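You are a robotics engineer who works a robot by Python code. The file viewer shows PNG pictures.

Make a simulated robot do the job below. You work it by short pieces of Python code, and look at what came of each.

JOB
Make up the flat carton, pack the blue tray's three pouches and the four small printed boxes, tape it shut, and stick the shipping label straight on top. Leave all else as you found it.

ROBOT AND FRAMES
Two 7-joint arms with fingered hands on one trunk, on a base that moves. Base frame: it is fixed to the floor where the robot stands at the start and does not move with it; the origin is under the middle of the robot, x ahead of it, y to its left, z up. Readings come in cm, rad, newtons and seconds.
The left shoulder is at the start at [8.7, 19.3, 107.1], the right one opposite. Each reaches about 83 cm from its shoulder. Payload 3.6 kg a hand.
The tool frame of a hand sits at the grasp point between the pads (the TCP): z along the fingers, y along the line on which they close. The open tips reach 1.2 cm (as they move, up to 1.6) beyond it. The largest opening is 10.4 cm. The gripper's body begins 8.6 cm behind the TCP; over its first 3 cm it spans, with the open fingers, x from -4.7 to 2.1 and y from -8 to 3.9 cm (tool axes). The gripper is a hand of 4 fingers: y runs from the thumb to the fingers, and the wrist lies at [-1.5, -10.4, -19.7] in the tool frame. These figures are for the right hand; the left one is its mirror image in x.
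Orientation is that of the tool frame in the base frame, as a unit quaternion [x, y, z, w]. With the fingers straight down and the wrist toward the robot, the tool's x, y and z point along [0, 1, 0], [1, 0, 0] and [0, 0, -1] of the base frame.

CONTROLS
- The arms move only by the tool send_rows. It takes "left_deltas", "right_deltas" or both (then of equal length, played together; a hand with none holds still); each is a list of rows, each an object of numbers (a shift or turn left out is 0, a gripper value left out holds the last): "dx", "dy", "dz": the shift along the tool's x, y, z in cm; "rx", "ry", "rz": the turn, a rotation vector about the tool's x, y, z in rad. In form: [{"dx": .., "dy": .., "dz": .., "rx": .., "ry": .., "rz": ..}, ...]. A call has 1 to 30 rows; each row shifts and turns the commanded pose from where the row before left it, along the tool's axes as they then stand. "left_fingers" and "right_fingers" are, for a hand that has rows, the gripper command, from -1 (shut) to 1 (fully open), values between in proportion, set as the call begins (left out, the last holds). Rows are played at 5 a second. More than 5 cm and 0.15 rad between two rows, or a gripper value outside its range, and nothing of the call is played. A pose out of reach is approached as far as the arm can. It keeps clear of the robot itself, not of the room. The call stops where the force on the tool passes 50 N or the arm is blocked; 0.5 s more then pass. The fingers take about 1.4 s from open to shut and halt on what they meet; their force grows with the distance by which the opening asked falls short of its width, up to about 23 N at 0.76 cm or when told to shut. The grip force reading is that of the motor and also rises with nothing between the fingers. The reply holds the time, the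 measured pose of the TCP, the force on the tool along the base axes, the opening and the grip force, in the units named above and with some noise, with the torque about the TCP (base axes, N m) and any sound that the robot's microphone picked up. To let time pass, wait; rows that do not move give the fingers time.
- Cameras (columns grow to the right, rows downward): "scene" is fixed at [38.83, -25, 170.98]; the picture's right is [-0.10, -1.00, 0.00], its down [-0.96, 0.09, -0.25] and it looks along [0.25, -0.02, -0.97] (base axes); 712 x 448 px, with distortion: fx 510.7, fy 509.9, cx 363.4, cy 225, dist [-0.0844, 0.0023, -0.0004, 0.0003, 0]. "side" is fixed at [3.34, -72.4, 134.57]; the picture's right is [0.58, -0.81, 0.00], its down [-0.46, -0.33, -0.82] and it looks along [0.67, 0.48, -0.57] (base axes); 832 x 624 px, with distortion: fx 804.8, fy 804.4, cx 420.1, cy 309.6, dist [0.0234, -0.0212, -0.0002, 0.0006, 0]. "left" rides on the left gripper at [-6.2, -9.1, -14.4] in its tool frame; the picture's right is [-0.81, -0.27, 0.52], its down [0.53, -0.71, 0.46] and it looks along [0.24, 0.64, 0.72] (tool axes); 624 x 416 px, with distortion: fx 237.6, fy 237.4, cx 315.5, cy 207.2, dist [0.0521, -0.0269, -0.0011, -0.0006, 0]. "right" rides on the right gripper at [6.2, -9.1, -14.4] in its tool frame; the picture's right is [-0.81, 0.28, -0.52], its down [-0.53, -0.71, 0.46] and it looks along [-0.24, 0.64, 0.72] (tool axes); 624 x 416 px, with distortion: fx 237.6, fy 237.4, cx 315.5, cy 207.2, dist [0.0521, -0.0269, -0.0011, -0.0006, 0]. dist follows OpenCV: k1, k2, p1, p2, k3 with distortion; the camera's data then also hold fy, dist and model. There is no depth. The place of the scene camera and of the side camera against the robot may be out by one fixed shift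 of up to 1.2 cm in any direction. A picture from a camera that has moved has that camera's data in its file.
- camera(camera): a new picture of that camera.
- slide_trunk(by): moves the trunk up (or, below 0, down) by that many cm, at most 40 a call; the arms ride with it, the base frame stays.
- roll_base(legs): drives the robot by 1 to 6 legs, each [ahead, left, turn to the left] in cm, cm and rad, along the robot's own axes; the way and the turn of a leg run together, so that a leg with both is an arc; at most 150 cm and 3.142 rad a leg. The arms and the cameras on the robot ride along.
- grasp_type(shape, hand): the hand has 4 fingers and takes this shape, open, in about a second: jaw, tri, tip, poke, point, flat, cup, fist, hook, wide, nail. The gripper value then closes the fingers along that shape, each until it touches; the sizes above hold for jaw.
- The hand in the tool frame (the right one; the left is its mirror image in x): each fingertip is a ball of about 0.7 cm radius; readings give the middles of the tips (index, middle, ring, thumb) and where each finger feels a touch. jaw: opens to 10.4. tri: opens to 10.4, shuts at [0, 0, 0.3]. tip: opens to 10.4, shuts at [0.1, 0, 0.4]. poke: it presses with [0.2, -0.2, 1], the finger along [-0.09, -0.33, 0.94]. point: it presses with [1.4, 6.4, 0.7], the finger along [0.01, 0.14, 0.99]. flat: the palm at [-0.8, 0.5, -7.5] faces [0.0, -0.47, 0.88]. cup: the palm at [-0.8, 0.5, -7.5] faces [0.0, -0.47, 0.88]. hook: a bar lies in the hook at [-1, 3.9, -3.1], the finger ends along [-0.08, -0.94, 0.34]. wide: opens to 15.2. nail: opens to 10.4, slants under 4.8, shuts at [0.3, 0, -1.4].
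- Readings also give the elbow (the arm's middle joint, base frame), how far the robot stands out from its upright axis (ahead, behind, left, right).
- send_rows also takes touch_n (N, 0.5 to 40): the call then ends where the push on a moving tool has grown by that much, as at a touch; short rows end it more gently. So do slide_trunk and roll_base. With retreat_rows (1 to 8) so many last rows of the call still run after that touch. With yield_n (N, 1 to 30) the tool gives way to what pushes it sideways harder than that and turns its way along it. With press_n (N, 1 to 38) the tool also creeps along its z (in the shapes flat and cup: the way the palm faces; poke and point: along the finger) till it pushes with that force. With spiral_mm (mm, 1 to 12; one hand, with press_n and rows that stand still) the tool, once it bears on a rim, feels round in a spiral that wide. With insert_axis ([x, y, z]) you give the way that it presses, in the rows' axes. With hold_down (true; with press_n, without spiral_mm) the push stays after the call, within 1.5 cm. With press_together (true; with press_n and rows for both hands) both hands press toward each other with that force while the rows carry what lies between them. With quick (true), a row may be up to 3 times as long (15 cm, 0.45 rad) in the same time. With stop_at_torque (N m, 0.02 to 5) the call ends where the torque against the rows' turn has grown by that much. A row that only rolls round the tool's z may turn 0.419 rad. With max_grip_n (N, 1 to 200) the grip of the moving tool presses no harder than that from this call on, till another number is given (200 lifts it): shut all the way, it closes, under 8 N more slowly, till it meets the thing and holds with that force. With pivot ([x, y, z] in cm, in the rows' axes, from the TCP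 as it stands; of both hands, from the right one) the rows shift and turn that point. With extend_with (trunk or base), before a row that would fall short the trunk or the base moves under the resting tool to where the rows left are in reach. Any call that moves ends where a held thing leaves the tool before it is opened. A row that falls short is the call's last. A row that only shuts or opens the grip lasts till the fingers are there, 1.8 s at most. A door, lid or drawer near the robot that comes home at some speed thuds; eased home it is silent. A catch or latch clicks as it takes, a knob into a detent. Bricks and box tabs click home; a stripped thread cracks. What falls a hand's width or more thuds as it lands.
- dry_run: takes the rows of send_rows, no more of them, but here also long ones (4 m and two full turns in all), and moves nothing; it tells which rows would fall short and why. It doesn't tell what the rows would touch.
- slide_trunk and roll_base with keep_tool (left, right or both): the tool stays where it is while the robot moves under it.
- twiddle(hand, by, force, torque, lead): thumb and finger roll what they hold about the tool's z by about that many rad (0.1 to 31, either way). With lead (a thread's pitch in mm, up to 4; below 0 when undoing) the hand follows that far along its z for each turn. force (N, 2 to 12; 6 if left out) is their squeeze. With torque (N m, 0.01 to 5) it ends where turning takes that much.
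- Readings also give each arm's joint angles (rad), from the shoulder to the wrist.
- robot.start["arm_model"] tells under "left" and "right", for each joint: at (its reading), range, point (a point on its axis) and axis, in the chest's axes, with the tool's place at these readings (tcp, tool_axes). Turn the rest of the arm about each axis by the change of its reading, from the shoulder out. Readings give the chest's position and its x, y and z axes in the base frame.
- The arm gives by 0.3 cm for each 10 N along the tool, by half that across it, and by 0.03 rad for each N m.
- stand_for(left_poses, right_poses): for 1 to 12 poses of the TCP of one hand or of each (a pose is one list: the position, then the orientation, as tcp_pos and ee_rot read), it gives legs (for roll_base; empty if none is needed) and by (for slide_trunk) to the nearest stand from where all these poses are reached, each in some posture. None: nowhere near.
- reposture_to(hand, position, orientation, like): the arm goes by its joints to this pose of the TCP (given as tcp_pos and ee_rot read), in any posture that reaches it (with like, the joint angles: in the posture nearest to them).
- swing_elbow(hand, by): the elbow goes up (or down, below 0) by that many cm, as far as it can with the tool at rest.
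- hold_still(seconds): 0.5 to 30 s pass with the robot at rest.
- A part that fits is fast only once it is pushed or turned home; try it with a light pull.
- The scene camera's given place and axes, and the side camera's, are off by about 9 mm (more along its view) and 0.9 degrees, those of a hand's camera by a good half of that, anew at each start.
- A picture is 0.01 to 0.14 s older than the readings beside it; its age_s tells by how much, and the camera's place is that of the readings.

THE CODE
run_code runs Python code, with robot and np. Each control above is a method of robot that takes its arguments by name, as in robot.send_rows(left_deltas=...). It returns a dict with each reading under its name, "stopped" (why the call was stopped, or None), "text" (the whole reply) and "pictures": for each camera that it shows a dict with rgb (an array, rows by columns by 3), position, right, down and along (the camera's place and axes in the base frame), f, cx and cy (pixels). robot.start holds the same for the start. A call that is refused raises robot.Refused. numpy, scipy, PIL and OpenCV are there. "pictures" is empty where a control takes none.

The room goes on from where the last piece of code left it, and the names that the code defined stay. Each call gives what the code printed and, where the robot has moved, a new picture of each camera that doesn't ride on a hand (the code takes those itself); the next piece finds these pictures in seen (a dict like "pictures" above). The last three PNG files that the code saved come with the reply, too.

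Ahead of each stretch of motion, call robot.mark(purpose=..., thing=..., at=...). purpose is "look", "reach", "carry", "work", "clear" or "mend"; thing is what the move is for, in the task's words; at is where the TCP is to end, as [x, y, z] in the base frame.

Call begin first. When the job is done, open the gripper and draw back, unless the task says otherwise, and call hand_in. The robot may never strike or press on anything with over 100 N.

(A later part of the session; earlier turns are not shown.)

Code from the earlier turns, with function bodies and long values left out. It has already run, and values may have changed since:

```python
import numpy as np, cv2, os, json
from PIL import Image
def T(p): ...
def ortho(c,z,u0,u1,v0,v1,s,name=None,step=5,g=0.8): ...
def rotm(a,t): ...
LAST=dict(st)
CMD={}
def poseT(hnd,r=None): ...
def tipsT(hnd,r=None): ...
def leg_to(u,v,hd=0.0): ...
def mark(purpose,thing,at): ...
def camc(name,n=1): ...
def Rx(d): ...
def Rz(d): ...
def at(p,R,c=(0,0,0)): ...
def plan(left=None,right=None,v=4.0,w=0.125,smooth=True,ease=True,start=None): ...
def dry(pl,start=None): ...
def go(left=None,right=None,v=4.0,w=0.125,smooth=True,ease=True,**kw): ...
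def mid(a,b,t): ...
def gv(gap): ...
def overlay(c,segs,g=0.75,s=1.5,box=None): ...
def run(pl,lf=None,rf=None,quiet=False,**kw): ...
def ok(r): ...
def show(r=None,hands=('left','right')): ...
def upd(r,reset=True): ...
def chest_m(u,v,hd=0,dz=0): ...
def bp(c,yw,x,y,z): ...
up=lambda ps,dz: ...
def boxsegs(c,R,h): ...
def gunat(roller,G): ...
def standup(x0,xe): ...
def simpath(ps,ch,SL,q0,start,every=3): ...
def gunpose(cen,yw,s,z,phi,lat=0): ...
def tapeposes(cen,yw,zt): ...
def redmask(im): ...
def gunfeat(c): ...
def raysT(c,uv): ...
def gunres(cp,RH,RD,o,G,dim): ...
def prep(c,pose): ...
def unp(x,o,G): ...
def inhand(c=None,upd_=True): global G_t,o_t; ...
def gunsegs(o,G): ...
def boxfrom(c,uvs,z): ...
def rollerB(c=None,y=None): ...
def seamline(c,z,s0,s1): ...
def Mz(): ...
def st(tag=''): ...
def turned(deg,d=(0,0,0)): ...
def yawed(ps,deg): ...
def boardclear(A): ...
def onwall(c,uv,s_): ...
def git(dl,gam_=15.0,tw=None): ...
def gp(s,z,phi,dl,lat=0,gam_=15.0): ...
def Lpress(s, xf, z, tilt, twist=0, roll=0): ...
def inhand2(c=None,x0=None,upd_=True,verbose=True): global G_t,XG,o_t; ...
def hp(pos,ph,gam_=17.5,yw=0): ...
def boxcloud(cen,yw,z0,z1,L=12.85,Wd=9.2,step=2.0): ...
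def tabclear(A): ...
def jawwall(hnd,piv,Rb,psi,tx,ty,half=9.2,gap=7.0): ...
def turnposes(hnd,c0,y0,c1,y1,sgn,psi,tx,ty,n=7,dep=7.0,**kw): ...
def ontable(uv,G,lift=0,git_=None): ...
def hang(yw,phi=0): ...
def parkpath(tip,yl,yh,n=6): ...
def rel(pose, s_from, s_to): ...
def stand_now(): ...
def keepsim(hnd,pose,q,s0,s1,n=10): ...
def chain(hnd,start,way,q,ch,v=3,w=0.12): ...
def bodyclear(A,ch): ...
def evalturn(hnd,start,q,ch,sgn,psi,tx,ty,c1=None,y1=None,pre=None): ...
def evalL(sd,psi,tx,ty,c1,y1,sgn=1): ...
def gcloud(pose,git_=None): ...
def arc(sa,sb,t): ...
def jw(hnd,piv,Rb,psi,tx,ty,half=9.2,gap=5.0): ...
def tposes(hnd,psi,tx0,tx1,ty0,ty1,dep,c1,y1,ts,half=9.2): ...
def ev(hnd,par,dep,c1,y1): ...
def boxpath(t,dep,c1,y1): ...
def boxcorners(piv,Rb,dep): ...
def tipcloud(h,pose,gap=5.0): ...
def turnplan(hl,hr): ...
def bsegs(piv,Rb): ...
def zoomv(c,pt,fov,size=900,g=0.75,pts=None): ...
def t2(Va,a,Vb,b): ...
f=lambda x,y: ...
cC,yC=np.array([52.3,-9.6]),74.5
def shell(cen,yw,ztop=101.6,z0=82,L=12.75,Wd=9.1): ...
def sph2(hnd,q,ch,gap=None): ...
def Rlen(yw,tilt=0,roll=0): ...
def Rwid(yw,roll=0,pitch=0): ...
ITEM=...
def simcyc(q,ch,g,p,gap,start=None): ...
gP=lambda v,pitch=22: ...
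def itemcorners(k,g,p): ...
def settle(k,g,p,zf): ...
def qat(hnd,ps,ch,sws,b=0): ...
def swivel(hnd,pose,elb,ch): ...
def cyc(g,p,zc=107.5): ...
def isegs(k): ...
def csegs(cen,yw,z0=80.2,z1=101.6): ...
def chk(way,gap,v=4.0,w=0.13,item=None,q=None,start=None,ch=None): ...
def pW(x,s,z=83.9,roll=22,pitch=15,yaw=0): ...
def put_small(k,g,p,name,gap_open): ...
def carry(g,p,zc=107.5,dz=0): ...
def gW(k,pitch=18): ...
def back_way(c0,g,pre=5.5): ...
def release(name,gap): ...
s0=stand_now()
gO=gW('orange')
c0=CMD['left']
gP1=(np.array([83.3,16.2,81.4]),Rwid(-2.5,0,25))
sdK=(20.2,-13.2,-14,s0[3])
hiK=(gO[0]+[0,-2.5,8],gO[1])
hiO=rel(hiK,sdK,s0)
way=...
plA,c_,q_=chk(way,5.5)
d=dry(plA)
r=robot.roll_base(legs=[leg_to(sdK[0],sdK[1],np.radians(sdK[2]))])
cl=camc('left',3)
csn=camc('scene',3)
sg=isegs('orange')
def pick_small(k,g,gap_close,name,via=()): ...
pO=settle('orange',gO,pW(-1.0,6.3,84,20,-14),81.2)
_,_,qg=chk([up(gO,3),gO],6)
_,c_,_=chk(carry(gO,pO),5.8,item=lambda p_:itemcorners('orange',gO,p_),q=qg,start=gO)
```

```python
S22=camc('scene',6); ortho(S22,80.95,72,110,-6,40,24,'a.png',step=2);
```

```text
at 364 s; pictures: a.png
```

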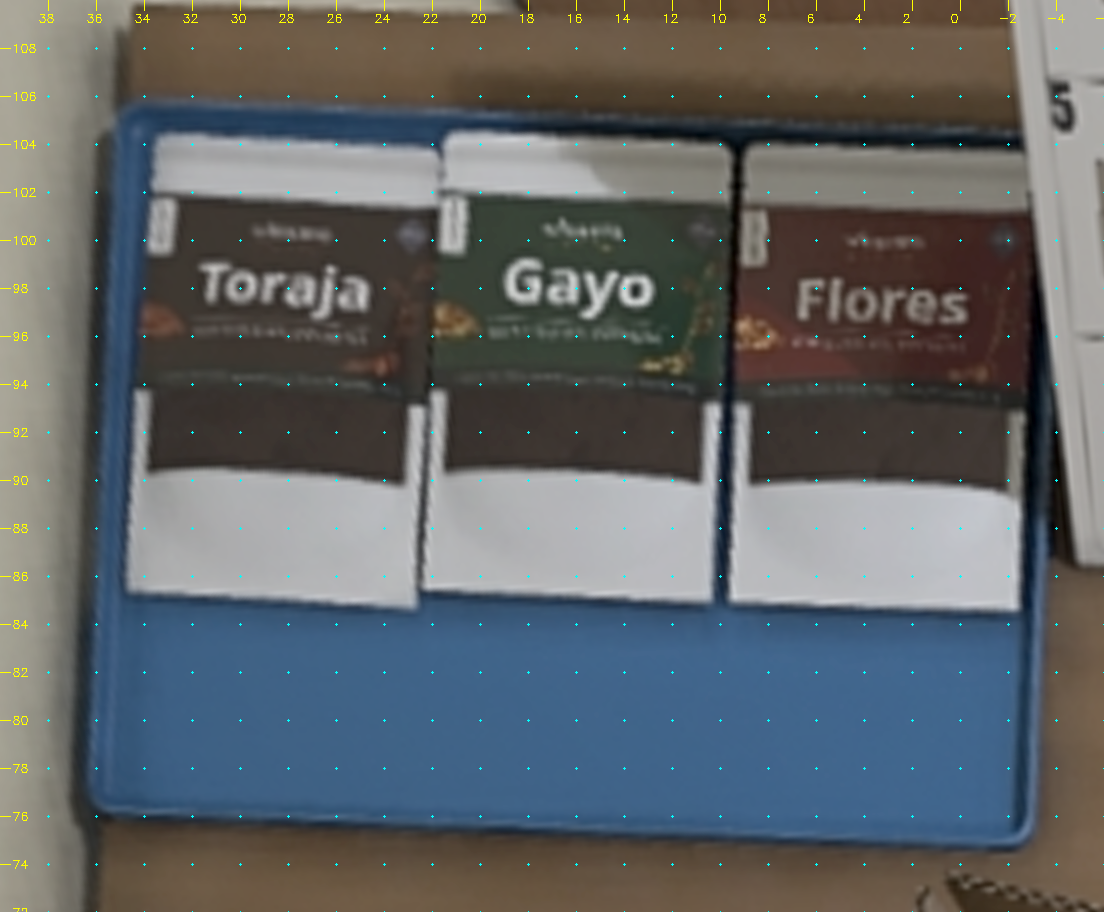

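```python
PO={'Gayo':(94.9,15.85,-2.7),'Toraja':(94.8,28.1,-3.4),'Flores':(94.5,3.2,-2.0)}
def dragpose(u,v,z,yw,pit,gap):
    R=Rwid(yw,0,pit); h=gap/2+0.75; c=np.array([-0.3,0,0.35]); 
    # level thumb and index
    d=(R@(np.array([-0.6,h,0.38])-[0,-h,0.28]))[2]; R=R@Rx(np.degrees(d/(2*h))); 
    return at([u,v,z],R,c)
dP=dragpose(90,16.05,82.9,35,22,5.7); print(tipcloud('left',dP,5.7).round(2))
c0=CMD['left']
way=[(np.r_[c0[0][:2],98],c0[1]),(c0[0]*[1,1,0]+[3.5,-0.5,104],mid(c0[1],dP[1],0.08)),(bp(cC,yC,3,-11,106),mid(c0[1],dP[1],0.45)),(np.array([81,9,96.]),mid(c0[1],dP[1],0.92)),up(dP,2.5),dP]
pl,c_,q_=chk(way,5.7); chk([(dP[0]+[-8.4,0.4,-0.6],dP[1])],5.7,q=q_,start=dP); d=dry(pl); assert 'every row is in reach' in d['text'] and c_>0.7
mark('reach','pouch (Gayo): slide it clear of its neighbours',dP[0]); ok(run(pl))
print(tipsT('left').round(2))
def psegs(u,v,yw,z=80.95): return boxsegs(np.array([u,v,z]),Rz(yw),np.array([9.6,6.0,0.01]))
Image.fromarray(overlay(camc('left',3),sum([psegs(*x) for x in PO.values()],[]),s=2.5)).save('a.png')
```

```text
[[91.8  12.92 82.91  0.7 ]
 [93.09 13.82 83.54  0.7 ]
 [94.27 14.55 84.52  0.7 ]
 [88.19 19.18 82.93  0.7 ]]
21 rows err 0.0 m 0.10 j4 | arm 6.0 hand 1.5 item 9.0 wall 1.7 board 18.6 | elb [ 52.  21. 114.] [ 1.28  0.87 -1.27  0.74  2.09 -0.54 -1.48]
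4 rows err 0.0 m 0.80 j5 | arm 15.6 hand 19.5 item 9.0 wall 2.9 board 99.0 | elb [ 47.  28. 117.] [ 1.22  1.18 -1.46  1.29  1.92 -0.27 -1.13]
every row is in reach
t 368.6 
L p [89.94 15.95 83.28] y [ 0.56 -0.83  0.05] z [ 0.33  0.17 -0.93] F [ 0.2 -0.3  0.6] M [ 0.01 -0.02  0.01] gap 5.7 0.1 elb [ 52.  21. 113.] q [ 1.26  0.86 -1.23  0.74  2.05 -0.54 -1.47] touch 
[[91.67 12.75 82.89]
 [92.98 13.6  83.48]
 [93.99 14.39 84.35]
 [87.93 19.03 82.85]]
at 369 s; pictures: scene, side, a.png
```

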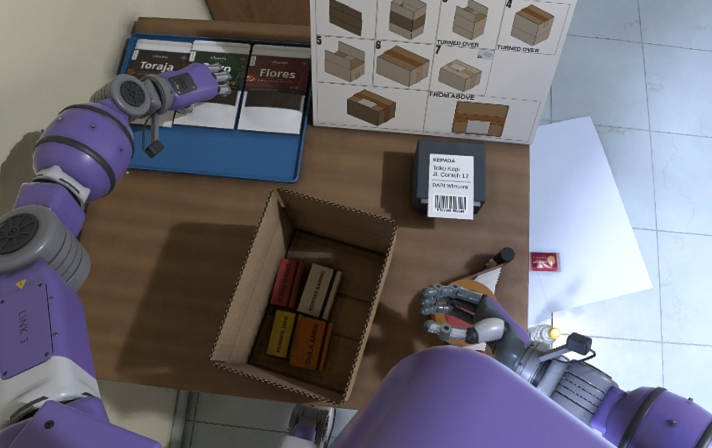

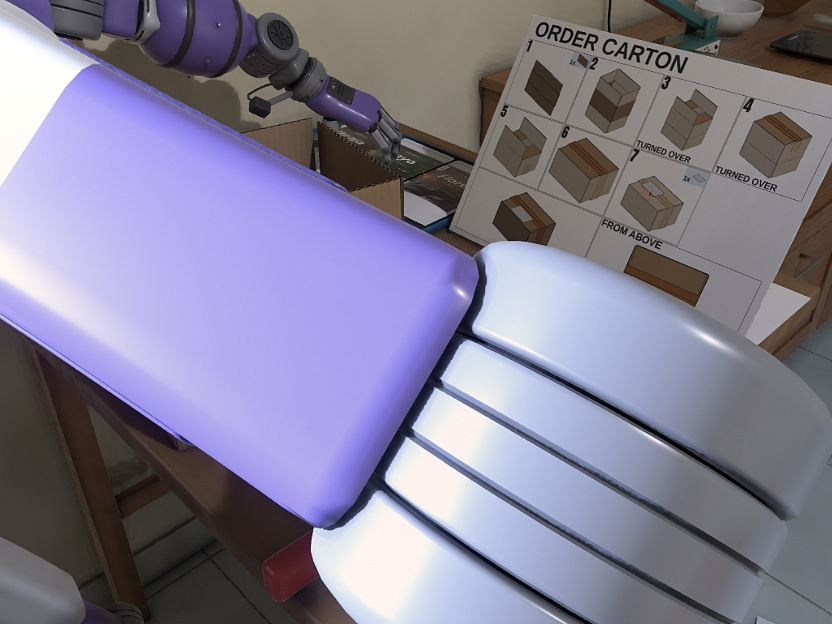

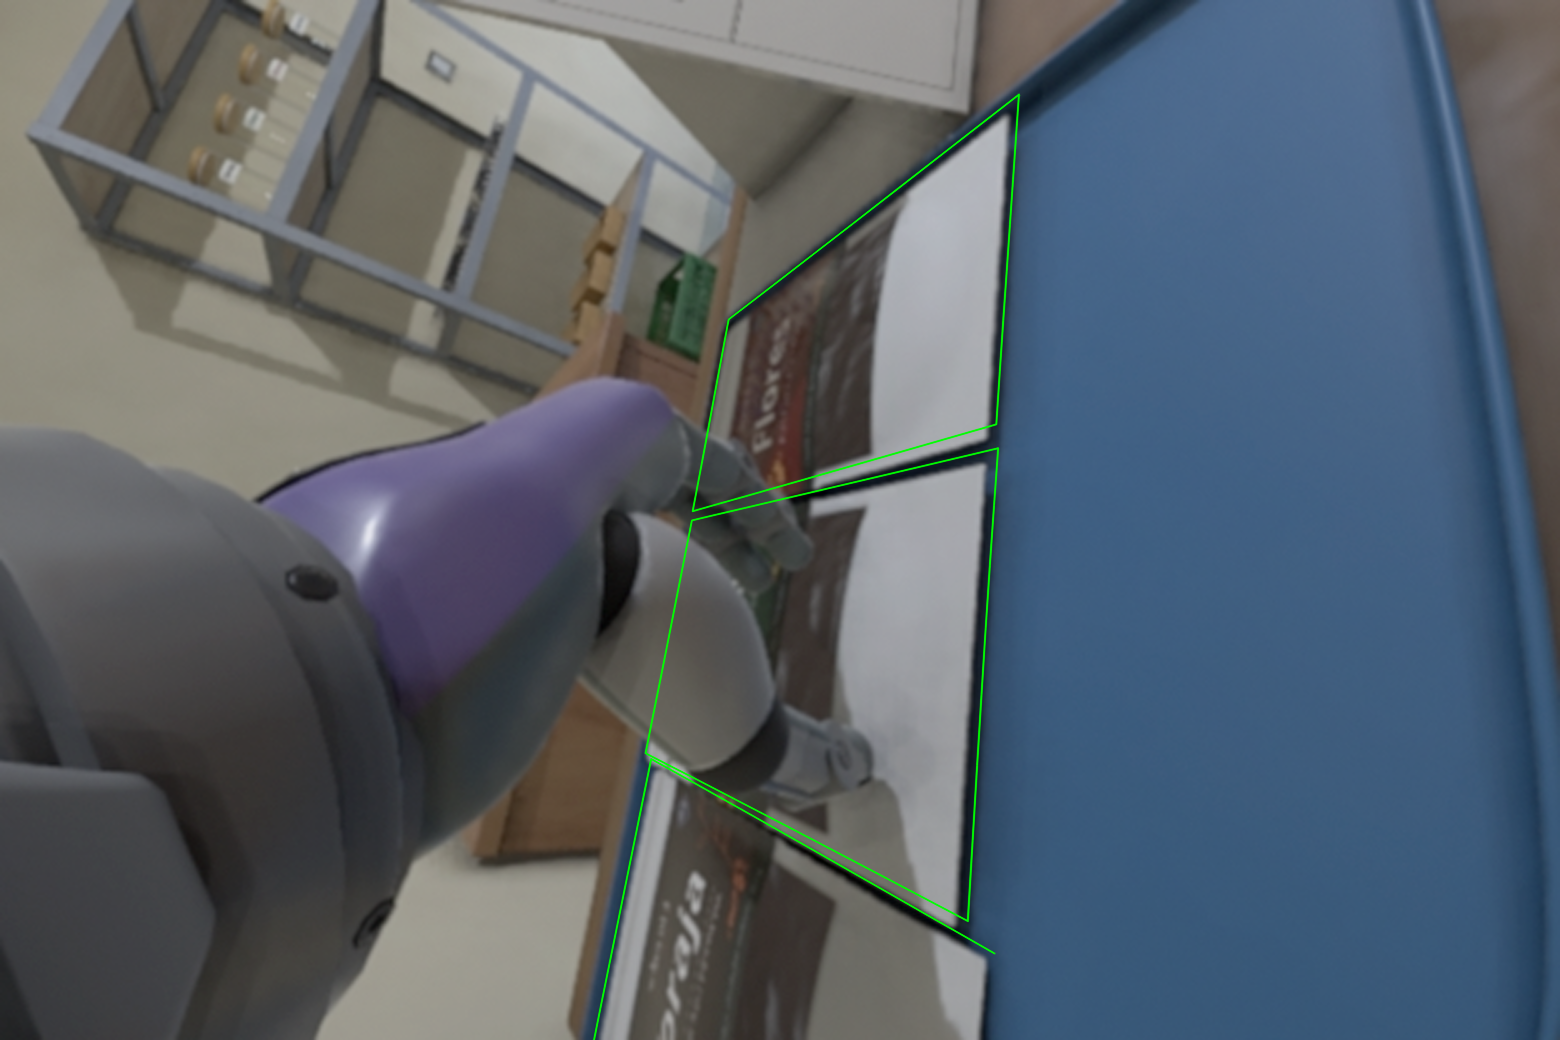

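```python
def dn_axis(): return [float(x) for x in CMD['left'][1].T@[0,0,-1.]]
c=CMD['left']; dvec=Rz(-2.7)@[-8.5,0,0]
mark('work','pouch (Gayo): slide it clear of its neighbours',c[0]+dvec+[0,0,-0.6])
r=run({'left':[c]*3},press_n=2.5,insert_axis=dn_axis()); print(tipsT('left').round(2),T(LAST.get('left_mean force',LAST['left_force'])))
print([l for l in r['text'].split('\n') if 'press' in l])
c=CMD['left']
r=run(plan(left=[(c[0]+dvec,c[1])],v=1.4),press_n=2.5,insert_axis=dn_axis()); print(tipsT('left').round(2))
ortho(camc('scene',3),80.95,72,110,-6,40,18,'a.png',step=2); Image.fromarray(overlay(camc('left',3),[],s=2)).save('b.png')
```

```text
t 369.4 
L p [90.06 16.14 83.2 ] y [ 0.56 -0.83  0.04] z [ 0.33  0.17 -0.93] F [ 0.1 -0.   0.2] M [ 0.01 -0.03  0.03] gap 5.7 0.0 elb [ 52.  21. 113.] q [ 1.26  0.86 -1.23  0.73  2.06 -0.54 -1.48] touch 
[[91.78 12.94 82.81]
 [93.1  13.79 83.4 ]
 [94.11 14.58 84.27]
 [88.06 19.22 82.77]] [ 0.15 -0.03  0.23]
[]
t 371.5 
L p [81.62 16.42 82.22] y [ 0.56 -0.83  0.04] z [ 0.33  0.18 -0.93] F [-1.   0.   0.3] M [0.03 0.02 0.  ] gap 5.7 0.1 elb [ 46.  29. 116.] q [ 1.15  1.16 -1.36  1.28  1.87 -0.28 -1.11] touch 
[[83.35 13.23 81.82]
 [84.66 14.08 82.42]
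 [85.67 14.87 83.29]
 [79.61 19.49 81.79]]
at 372 s; pictures: scene, side, a.png, b.png
```

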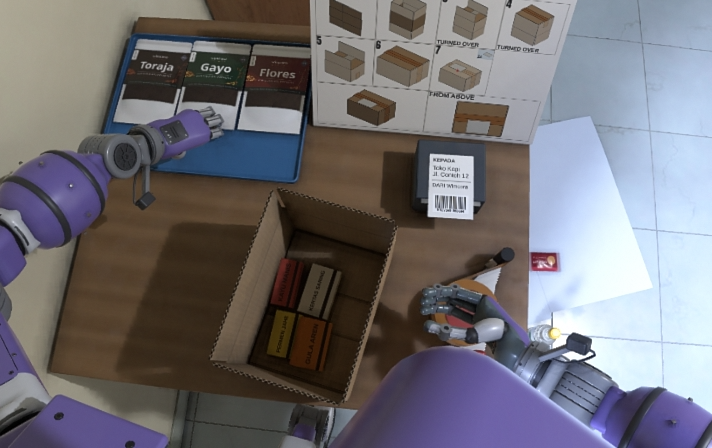

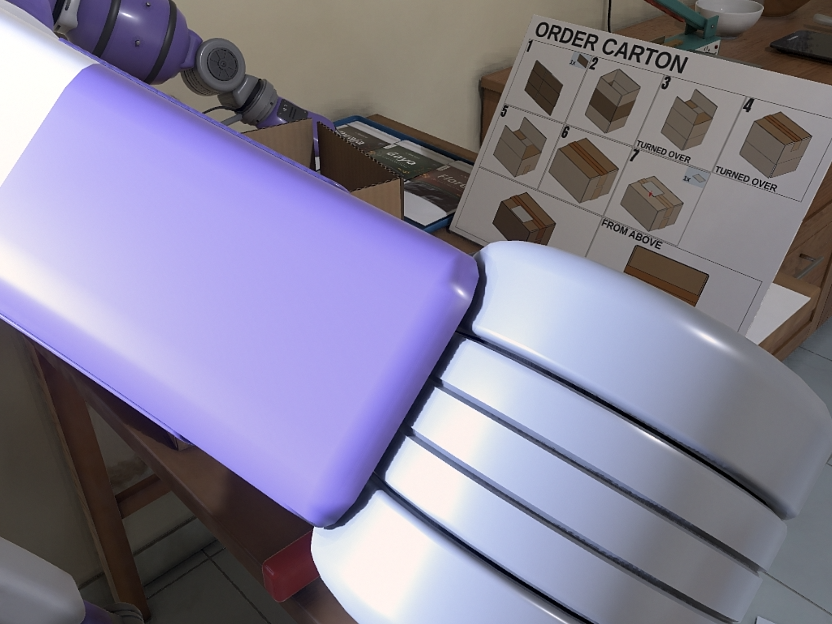

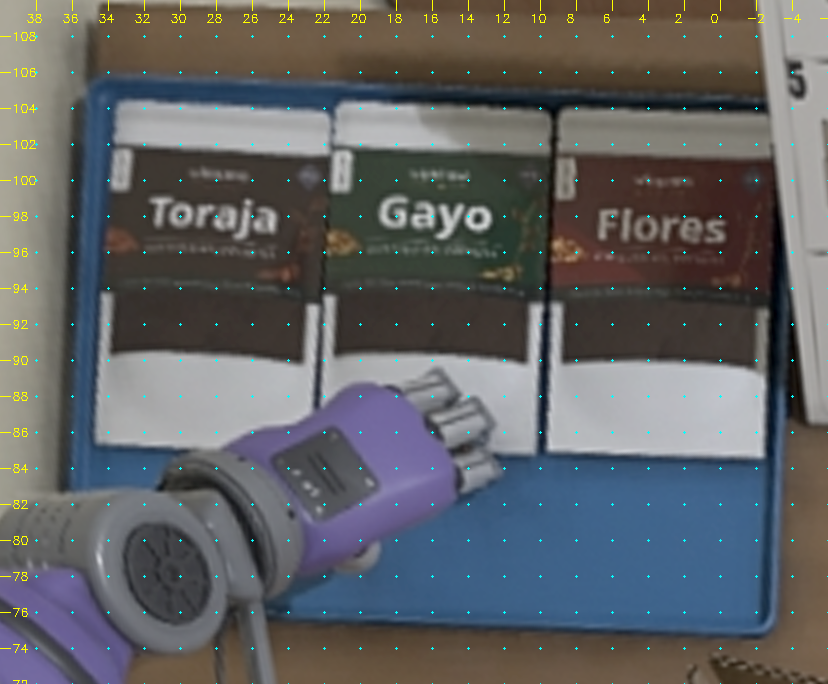

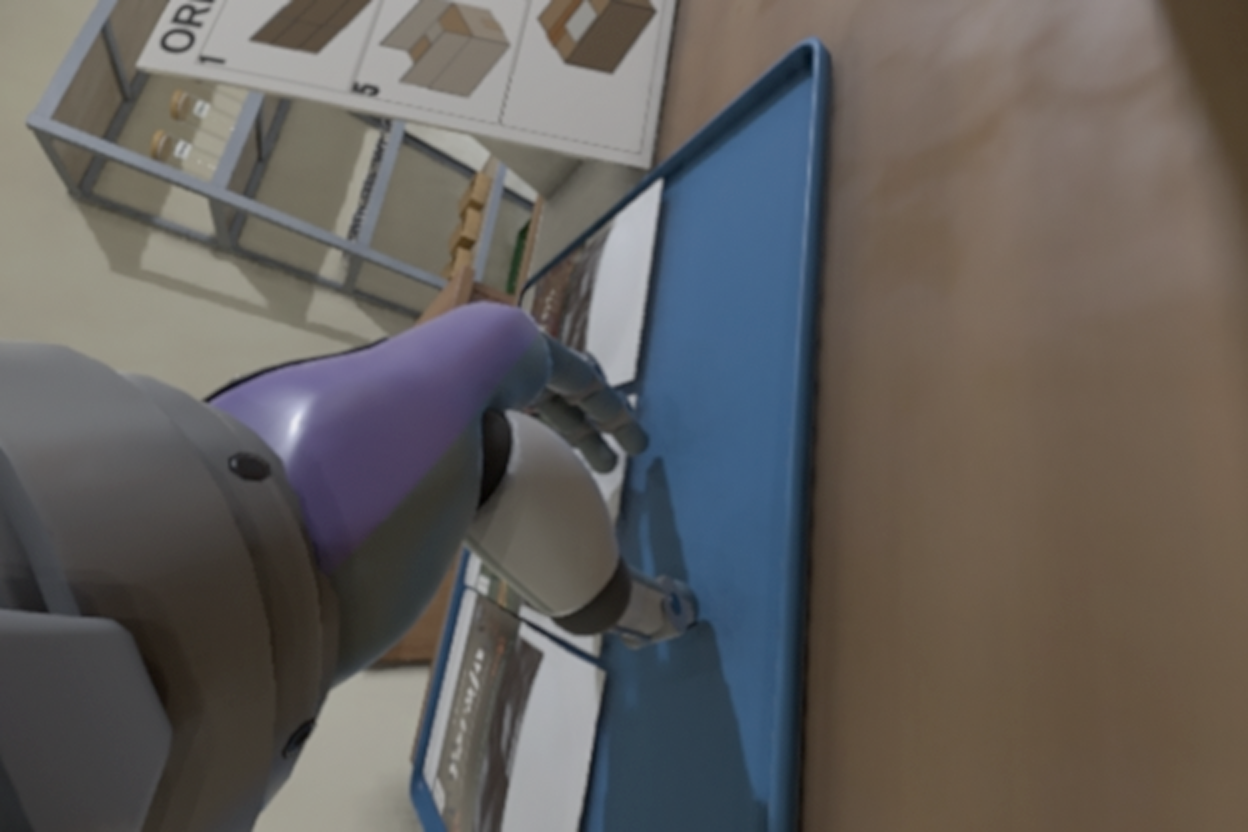

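```python
dP=dragpose(90,16.05,82.55,35,22,5.7)
mark('mend','pouch (Gayo): slide it clear of its neighbours',dP[0])
ok(go(left=[(dP[0]+[-5,0,0.3],dP[1]),dP],v=2.5,quiet=True))
r=go(left=[up(dP,-1.3)],v=0.2,ease=False,touch_n=2.0); print(tipsT('left').round(2))
print([l for l in r['text'].split('\n') if 'stopped' in l])
```

```text
t 375.1 stopped: stopped in row 7 (left hand): the force on the tool changed by as much as was asked; the commanded pose now li
L p [90.01 16.1  81.92] y [ 0.55 -0.83  0.04] z [ 0.33  0.18 -0.93] F [ 0.9 -1.1  1.4] M [0.02 0.   0.  ] gap 5.7 0.0 elb [ 53.  20. 112.] q [ 1.22  0.81 -1.12  0.65  2.02 -0.58 -1.54] touch 
[[91.67 12.96 81.52]
 [93.03 13.73 82.09]
 [94.05 14.51 82.96]
 [88.09 19.1  81.46]]
["stopped in row 7 (left hand): the force on the tool changed by as much as was asked; the commanded pose now lies on the row's line, as far along as the tool got"]
at 375 s; pictures: scene, side
```

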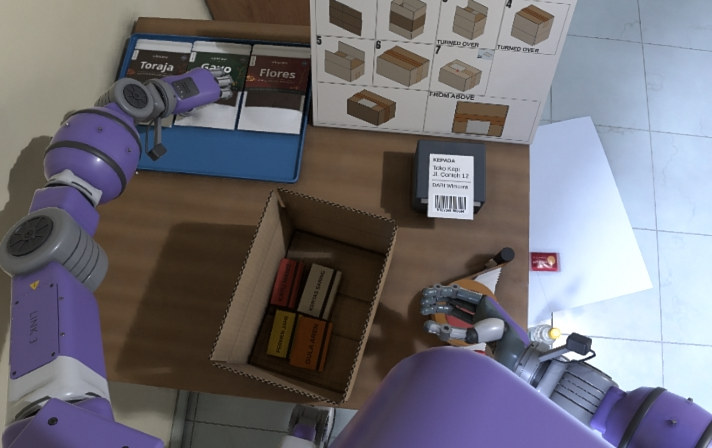

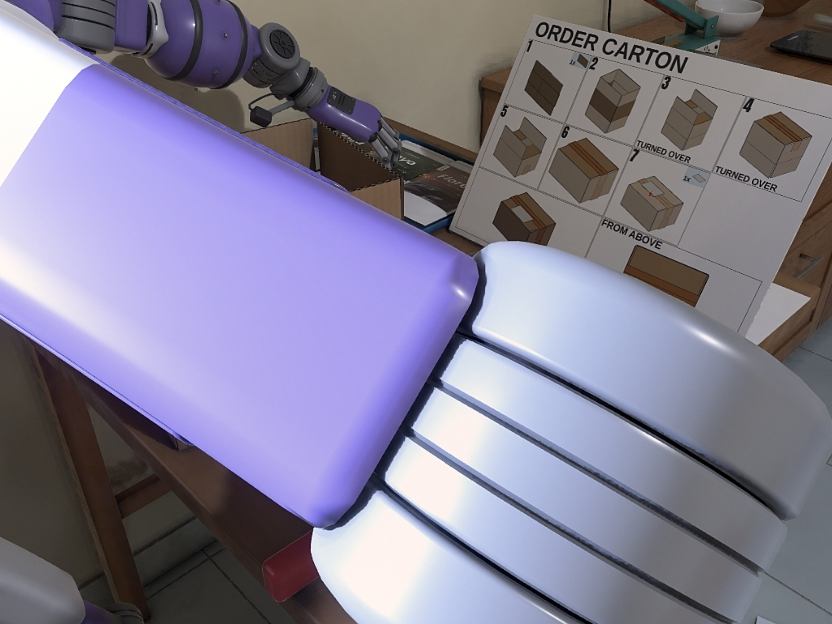

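```python
c=CMD['left']=poseT('left'); c1=up(c,-0.12)
mark('work','pouch (Gayo): slide it clear of its neighbours',c[0]+dvec)
r=run({'left':[c1]+plan(left=[(c1[0]+dvec,c[1])],start={'left':c1},v=1.2)['left']},press_n=3.0,insert_axis=dn_axis()); print(tipsT('left').round(2))
ortho(camc('scene',3),80.95,72,110,-6,40,18,'a.png',step=2); Image.fromarray(overlay(camc('left',3),[],s=2)).save('b.png')
```

```text
t 377.6 
L p [81.59 16.41 81.88] y [ 0.56 -0.83  0.04] z [ 0.33  0.18 -0.93] F [ 0.6 -0.   3.8] M [-0.02 -0.01  0.03] gap 5.68 0.0 elb [ 46.  28. 115.] q [ 1.06  1.15 -1.25  1.26  1.83 -0.31 -1.13] touch 
[[83.29 13.27 81.39]
 [84.62 14.04 82.07]
 [85.63 14.83 82.93]
 [79.65 19.53 81.46]]
at 378 s; pictures: scene, side, a.png, b.png
```

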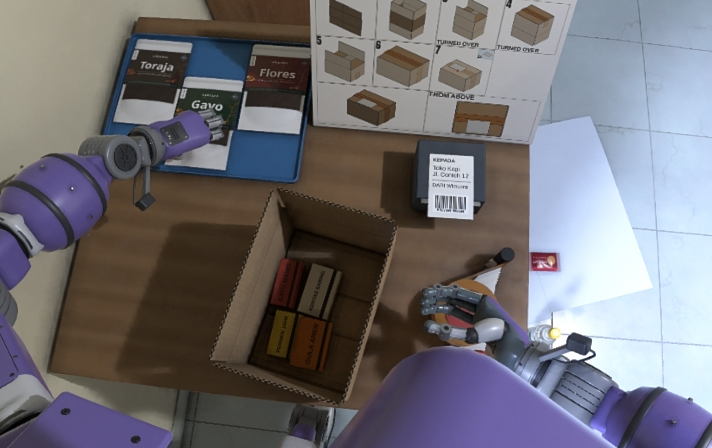

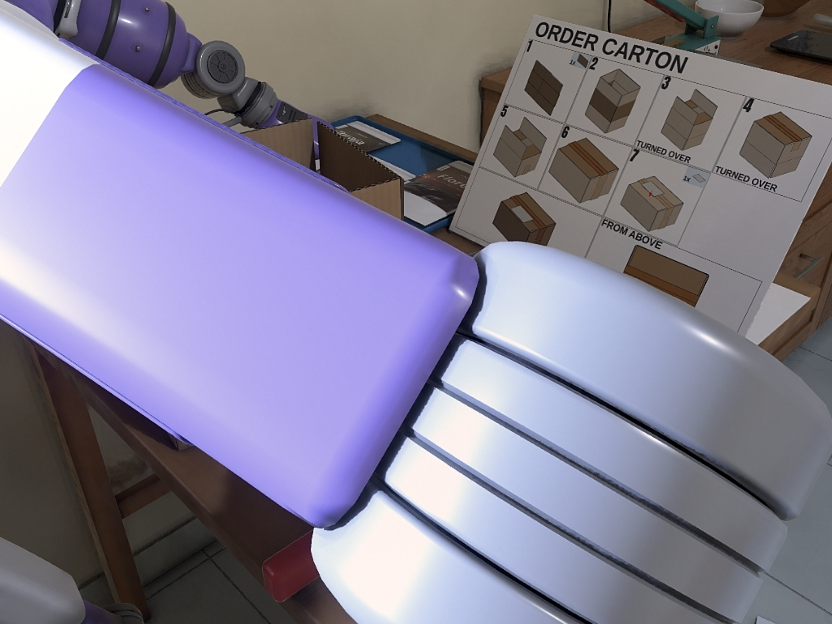

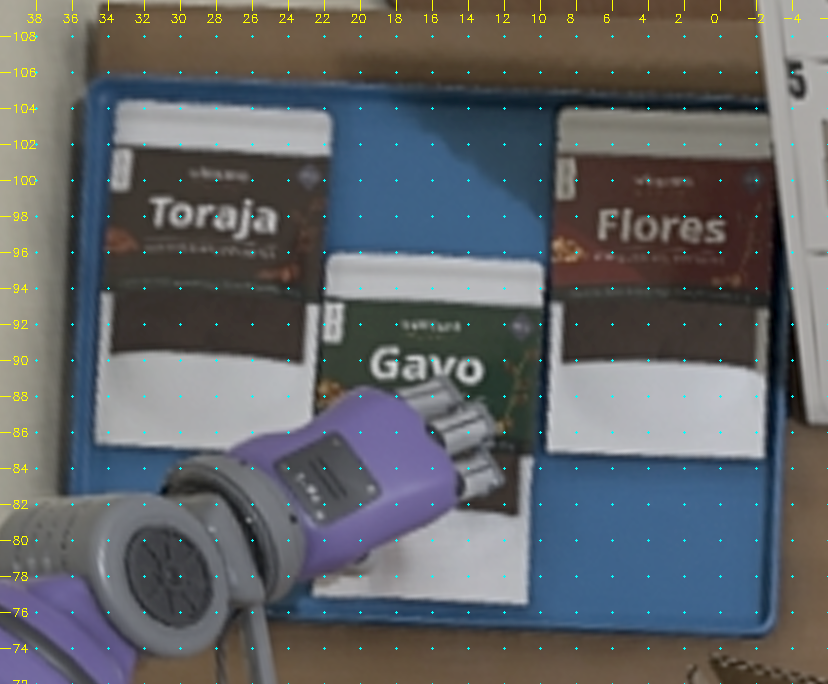

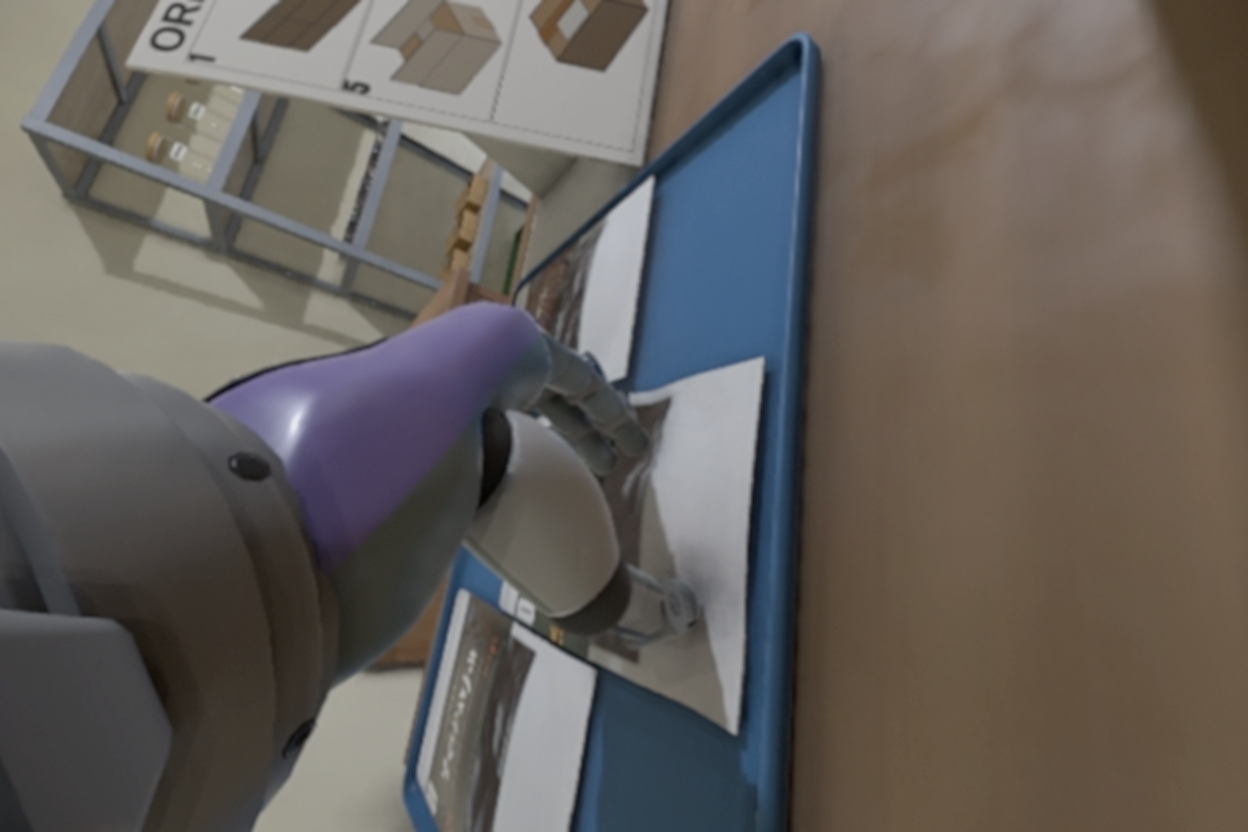

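```python
gP1=(np.array([82.5,16.6,81.0]),Rwid(-2.3,0,22)); c=CMD['left']=poseT('left')
pl,c_,q_=chk([up(c,1.3),up(gP1,2.6)],7,v=1.5,w=0.11); chk([gP1],13,q=q_,start=up(gP1,2.6)); d=dry(pl); assert 'every row is in reach' in d['text']
mark('reach','pouch (Gayo)',gP1[0]); ok(run(pl,lf=1.0))
r=robot.grasp_type(shape='wide',hand='left'); upd(r,reset=False); show(r,('left',)); print(LAST['left_fingertips'],tipsT('left').round(2))
cl=camc('left',3); Image.fromarray(overlay(cl,psegs(86.4,16.5,-2.3),s=2)).save('a.png'); ortho(camc('scene',3),80.95,72,110,-6,40,18,'b.png',step=2);
```

```text
8 rows err 0.0 m 0.70 j4 | arm 15.1 hand 19.4 item 9.0 wall 3.0 board 99.0 | elb [ 50.  23. 113.] [ 1.15  0.93 -1.01  0.73  2.13 -1.06 -2.13]
1 rows err 0.0 m 0.54 j4 | arm 13.6 hand 17.7 item 9.0 wall 4.8 board 99.0 | elb [ 51.  21. 112.] [ 1.15  0.85 -1.    0.57  2.15 -1.08 -2.24]
every row is in reach
t 379.6 
L p [82.38 16.56 83.38] y [-0.04 -1.   -0.  ] z [ 0.37 -0.02 -0.93] F [-0.   0.2 -0.3] M [ 0.   -0.02 -0.02] gap 9.42 0.0 elb [ 50.  23. 113.] q [ 1.13  0.93 -0.97  0.73  2.1  -1.07 -2.13] touch 
t 380.5 
L p [82.37 16.6  83.37] y [-0.04 -1.   -0.  ] z [ 0.37 -0.01 -0.93] F [ 0.9 -0.4  0.5] M [ 0.   -0.02  0.03] gap 15.04 0.0 elb [ 50.  23. 113.] q [ 1.13  0.93 -0.97  0.74  2.1  -1.07 -2.12] touch 
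[[-0.63, 8.23, -1.42], [1.06, 8.17, -1.16], [2.82, 8.19, -1.48], [-0.07, -8.31, -1.5]] [[80.93  8.42 84.45]
 [82.6   8.41 84.84]
 [84.11  8.33 85.79]
 [82.08 24.92 84.74]]
at 381 s; pictures: scene, side, a.png, b.png
```

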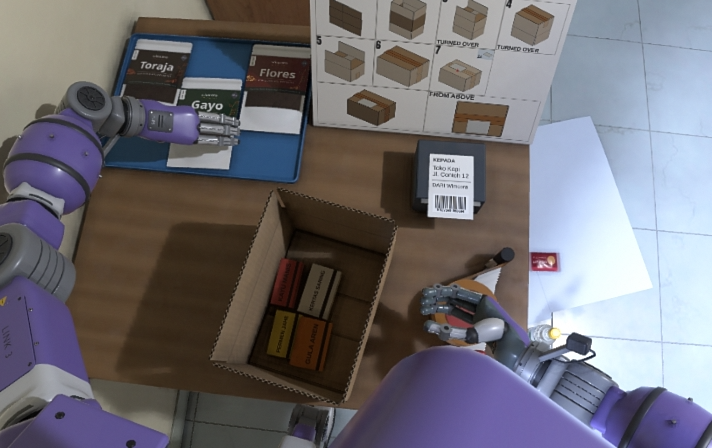

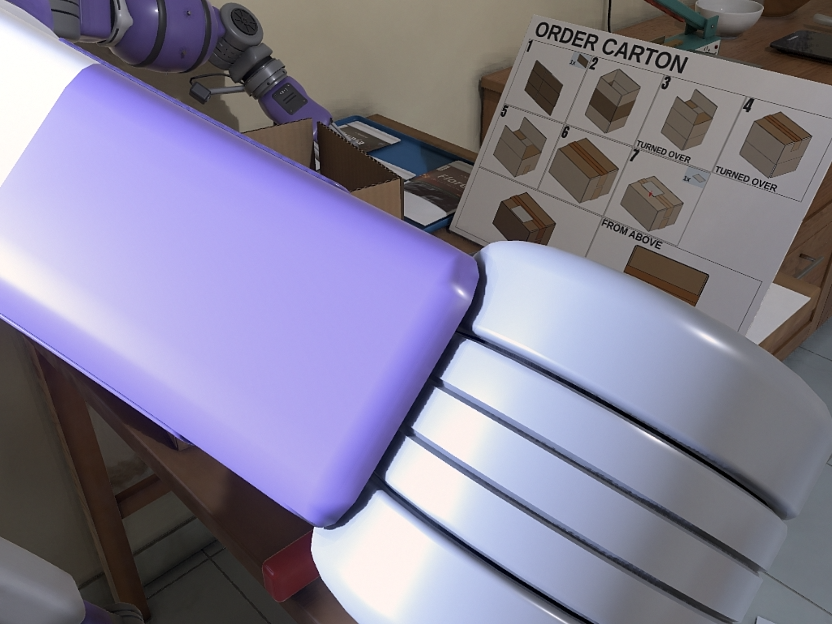

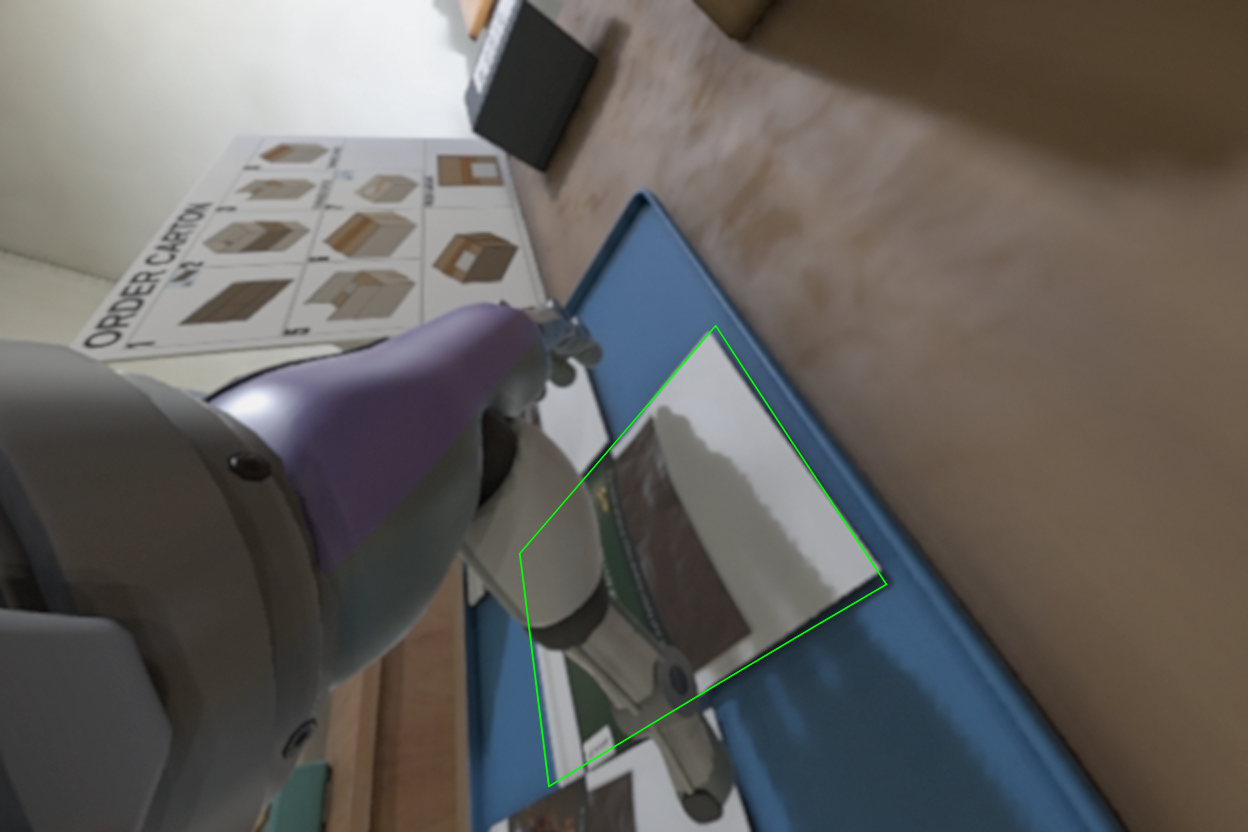

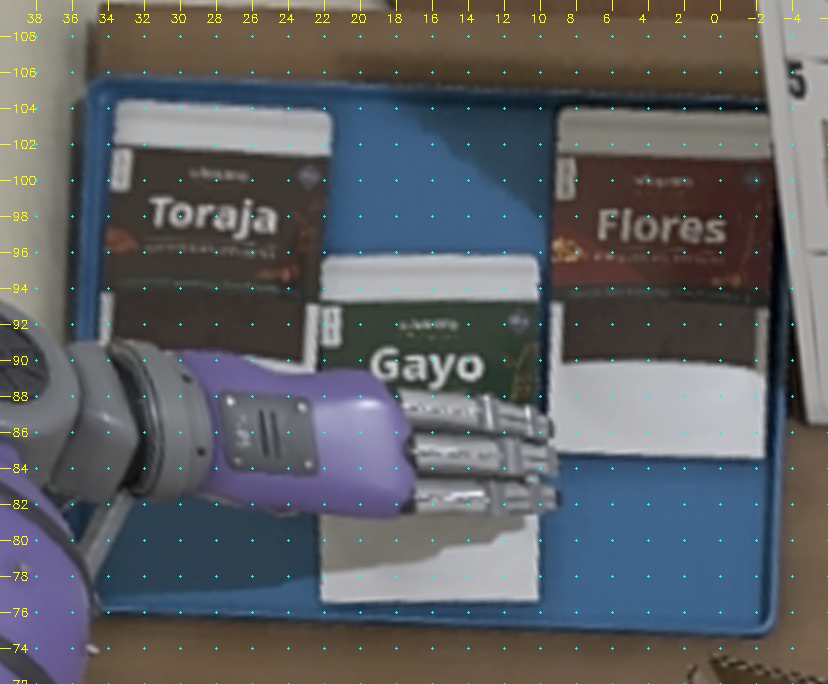

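```python
gw=lambda gap:float(np.clip(gap/7.6-1,-1,1))
gP1=(np.array([82.7,16.25,81.0]),Rwid(-0.5,0,22))
r=go(left=[up(gP1,1.7)],v=0.4,ease=False,lf=gw(13.2),quiet=True); print(LAST['left_finger_gap'],LAST['left_fingertips'],tipsT('left').round(2))
r=go(left=[up(gP1,-1.6)],v=0.3,ease=False,touch_n=2.5); print(LAST['left_fingertips'],tipsT('left').round(2))
cl=camc('left',3); Image.fromarray(overlay(cl,[],s=2)).save('a.png')
```

```text
13.21 [[-0.59, 7.31, -0.6], [1.14, 7.34, -0.5], [2.71, 7.35, -0.93], [0.01, -7.26, -0.67]] [[81.86  9.07 82.85]
 [83.5   9.02 83.4 ]
 [84.8   9.   84.38]
 [82.49 23.63 83.17]]
t 383.7 stopped: stopped in row 8 (left hand): the force on the tool changed by as much as was asked; the commanded pose now li
L p [82.54 16.49 80.68] y [-0.01 -1.   -0.  ] z [ 0.37 -0.   -0.93] F [-0.1 -0.5  0.4] M [-0.05  0.01  0.02] gap 13.16 0.1 elb [ 51.  21. 111.] q [ 1.12  0.85 -0.95  0.6   2.1  -1.06 -2.19] touch [[-0.85, 7.5, -0.09], None, None, None]
[[-0.59, 7.31, -0.6], [1.14, 7.34, -0.5], [2.71, 7.35, -0.93], [0.1, -7.4, -0.71]] [[81.71  9.19 81.01]
 [83.36  9.14 81.56]
 [84.65  9.12 82.55]
 [82.42 23.89 81.38]]
at 384 s; pictures: scene, side, a.png
```

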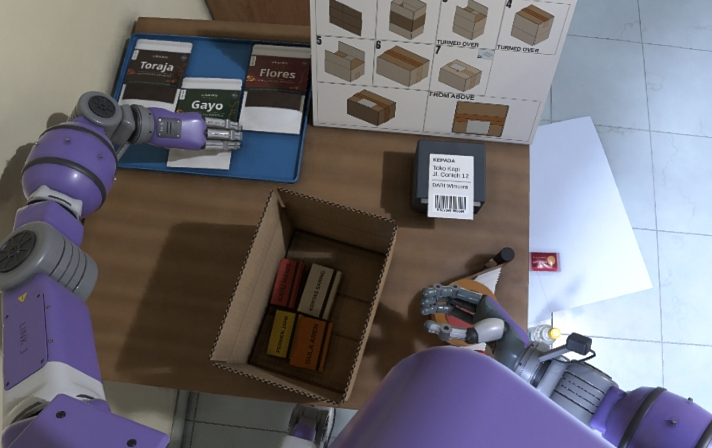

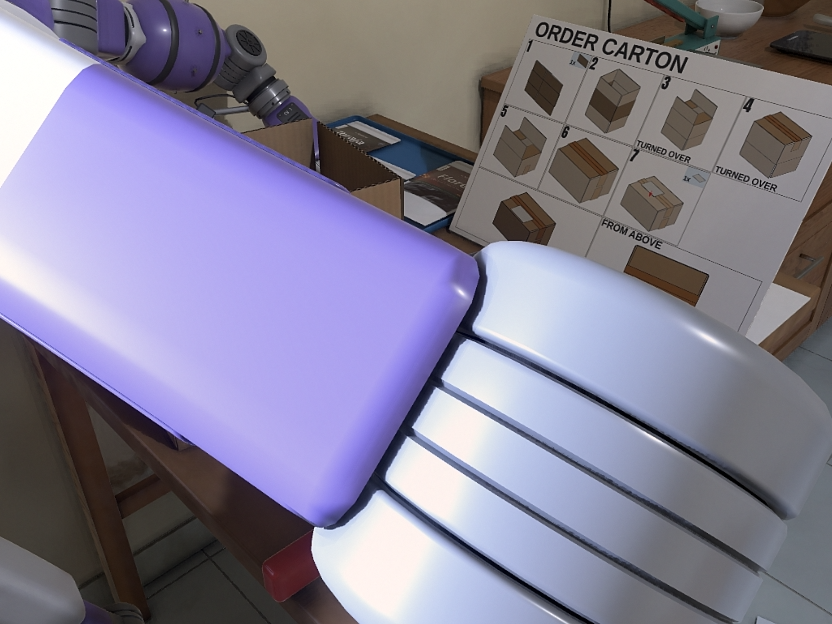

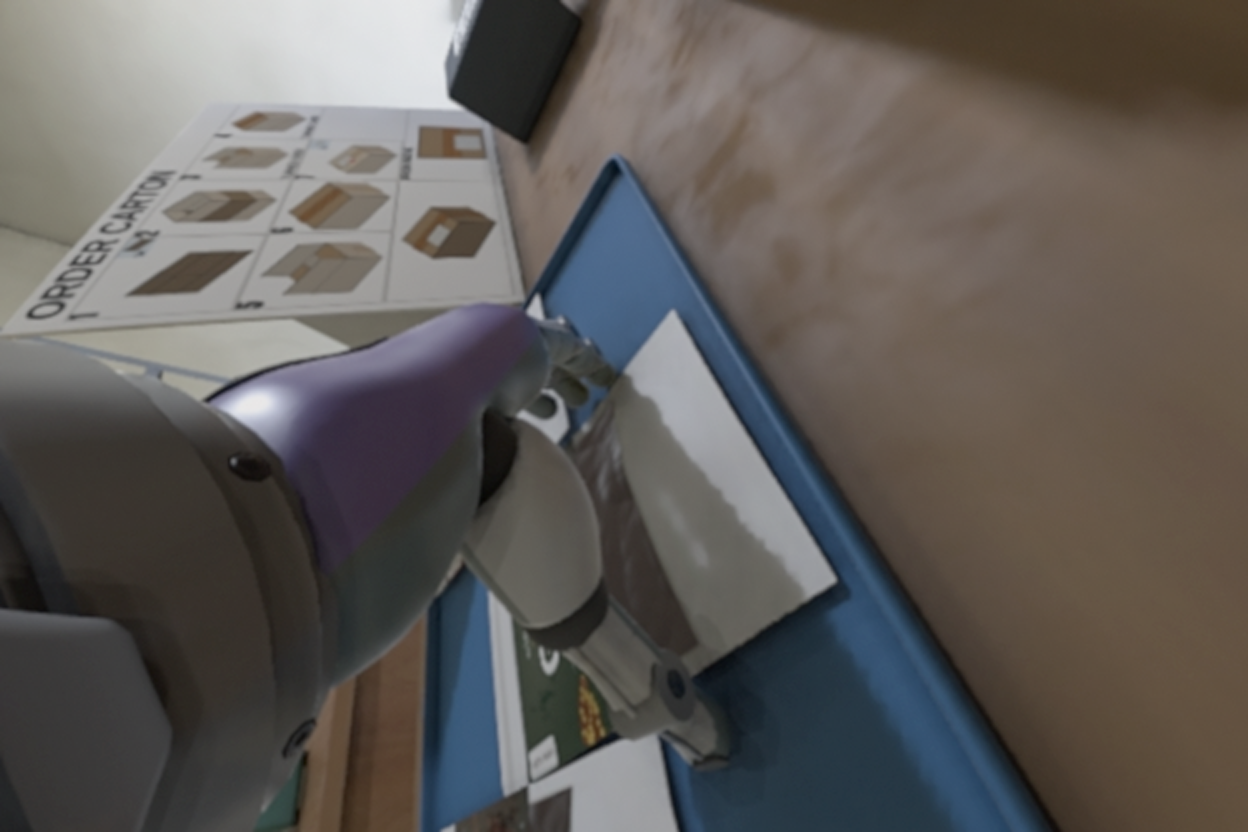

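```python
c=CMD['left']=poseT('left'); R1=rotm(np.array([1.,0,0]),np.radians(-1.4))@c[1]
print(((np.array(LAST['left_fingertips'])@R1.T)+c[0]).round(2))
rows=[(c[0]+[0,-0.15,-0.1],R1),(c[0]+[0,-0.25,0.1],R1),(c[0]+[0,-0.25,0.25],R1),(c[0]+[0,-0.25,0.3],R1)]
r=run({'left':rows},lf=gw(10.3),max_grip_n=6); print(LAST['left_fingertips'],tipsT('left').round(2))
cl=camc('left',3); Image.fromarray(overlay(cl,[],s=2)).save('a.png'); ortho(camc('scene',3),80.95,72,110,-6,40,18,'b.png',step=2);
```

```text
[[81.71  9.2  81.19]
 [83.36  9.17 81.74]
 [84.65  9.17 82.73]
 [82.42 23.91 81.2 ]]
  off left [ 0.16 -0.19  0.46] 0.009
t 385.0 
L p [82.7  16.05 81.44] y [-0.01 -1.    0.03] z [ 0.38 -0.03 -0.93] F [-0.4 -1.5  8.8] M [-0.15  0.01 -0.03] gap 10.26 3.3 elb [ 51.  21. 111.] q [ 1.12  0.85 -0.93  0.61  2.12 -1.07 -2.19] touch [[-0.92, 6.12, 0.87], None, None, [-0.29, -6.64, 0.73]]
[[-0.49, 5.49, 0.37], [1.1, 5.39, 0.44], [2.8, 4.86, 0.01], [0.12, -5.83, 0.07]] [[82.32 10.55 81.08]
 [83.82 10.65 81.61]
 [85.24 11.2  82.64]
 [82.9  21.88 81.24]]
at 385 s; pictures: scene, side, a.png, b.png
```

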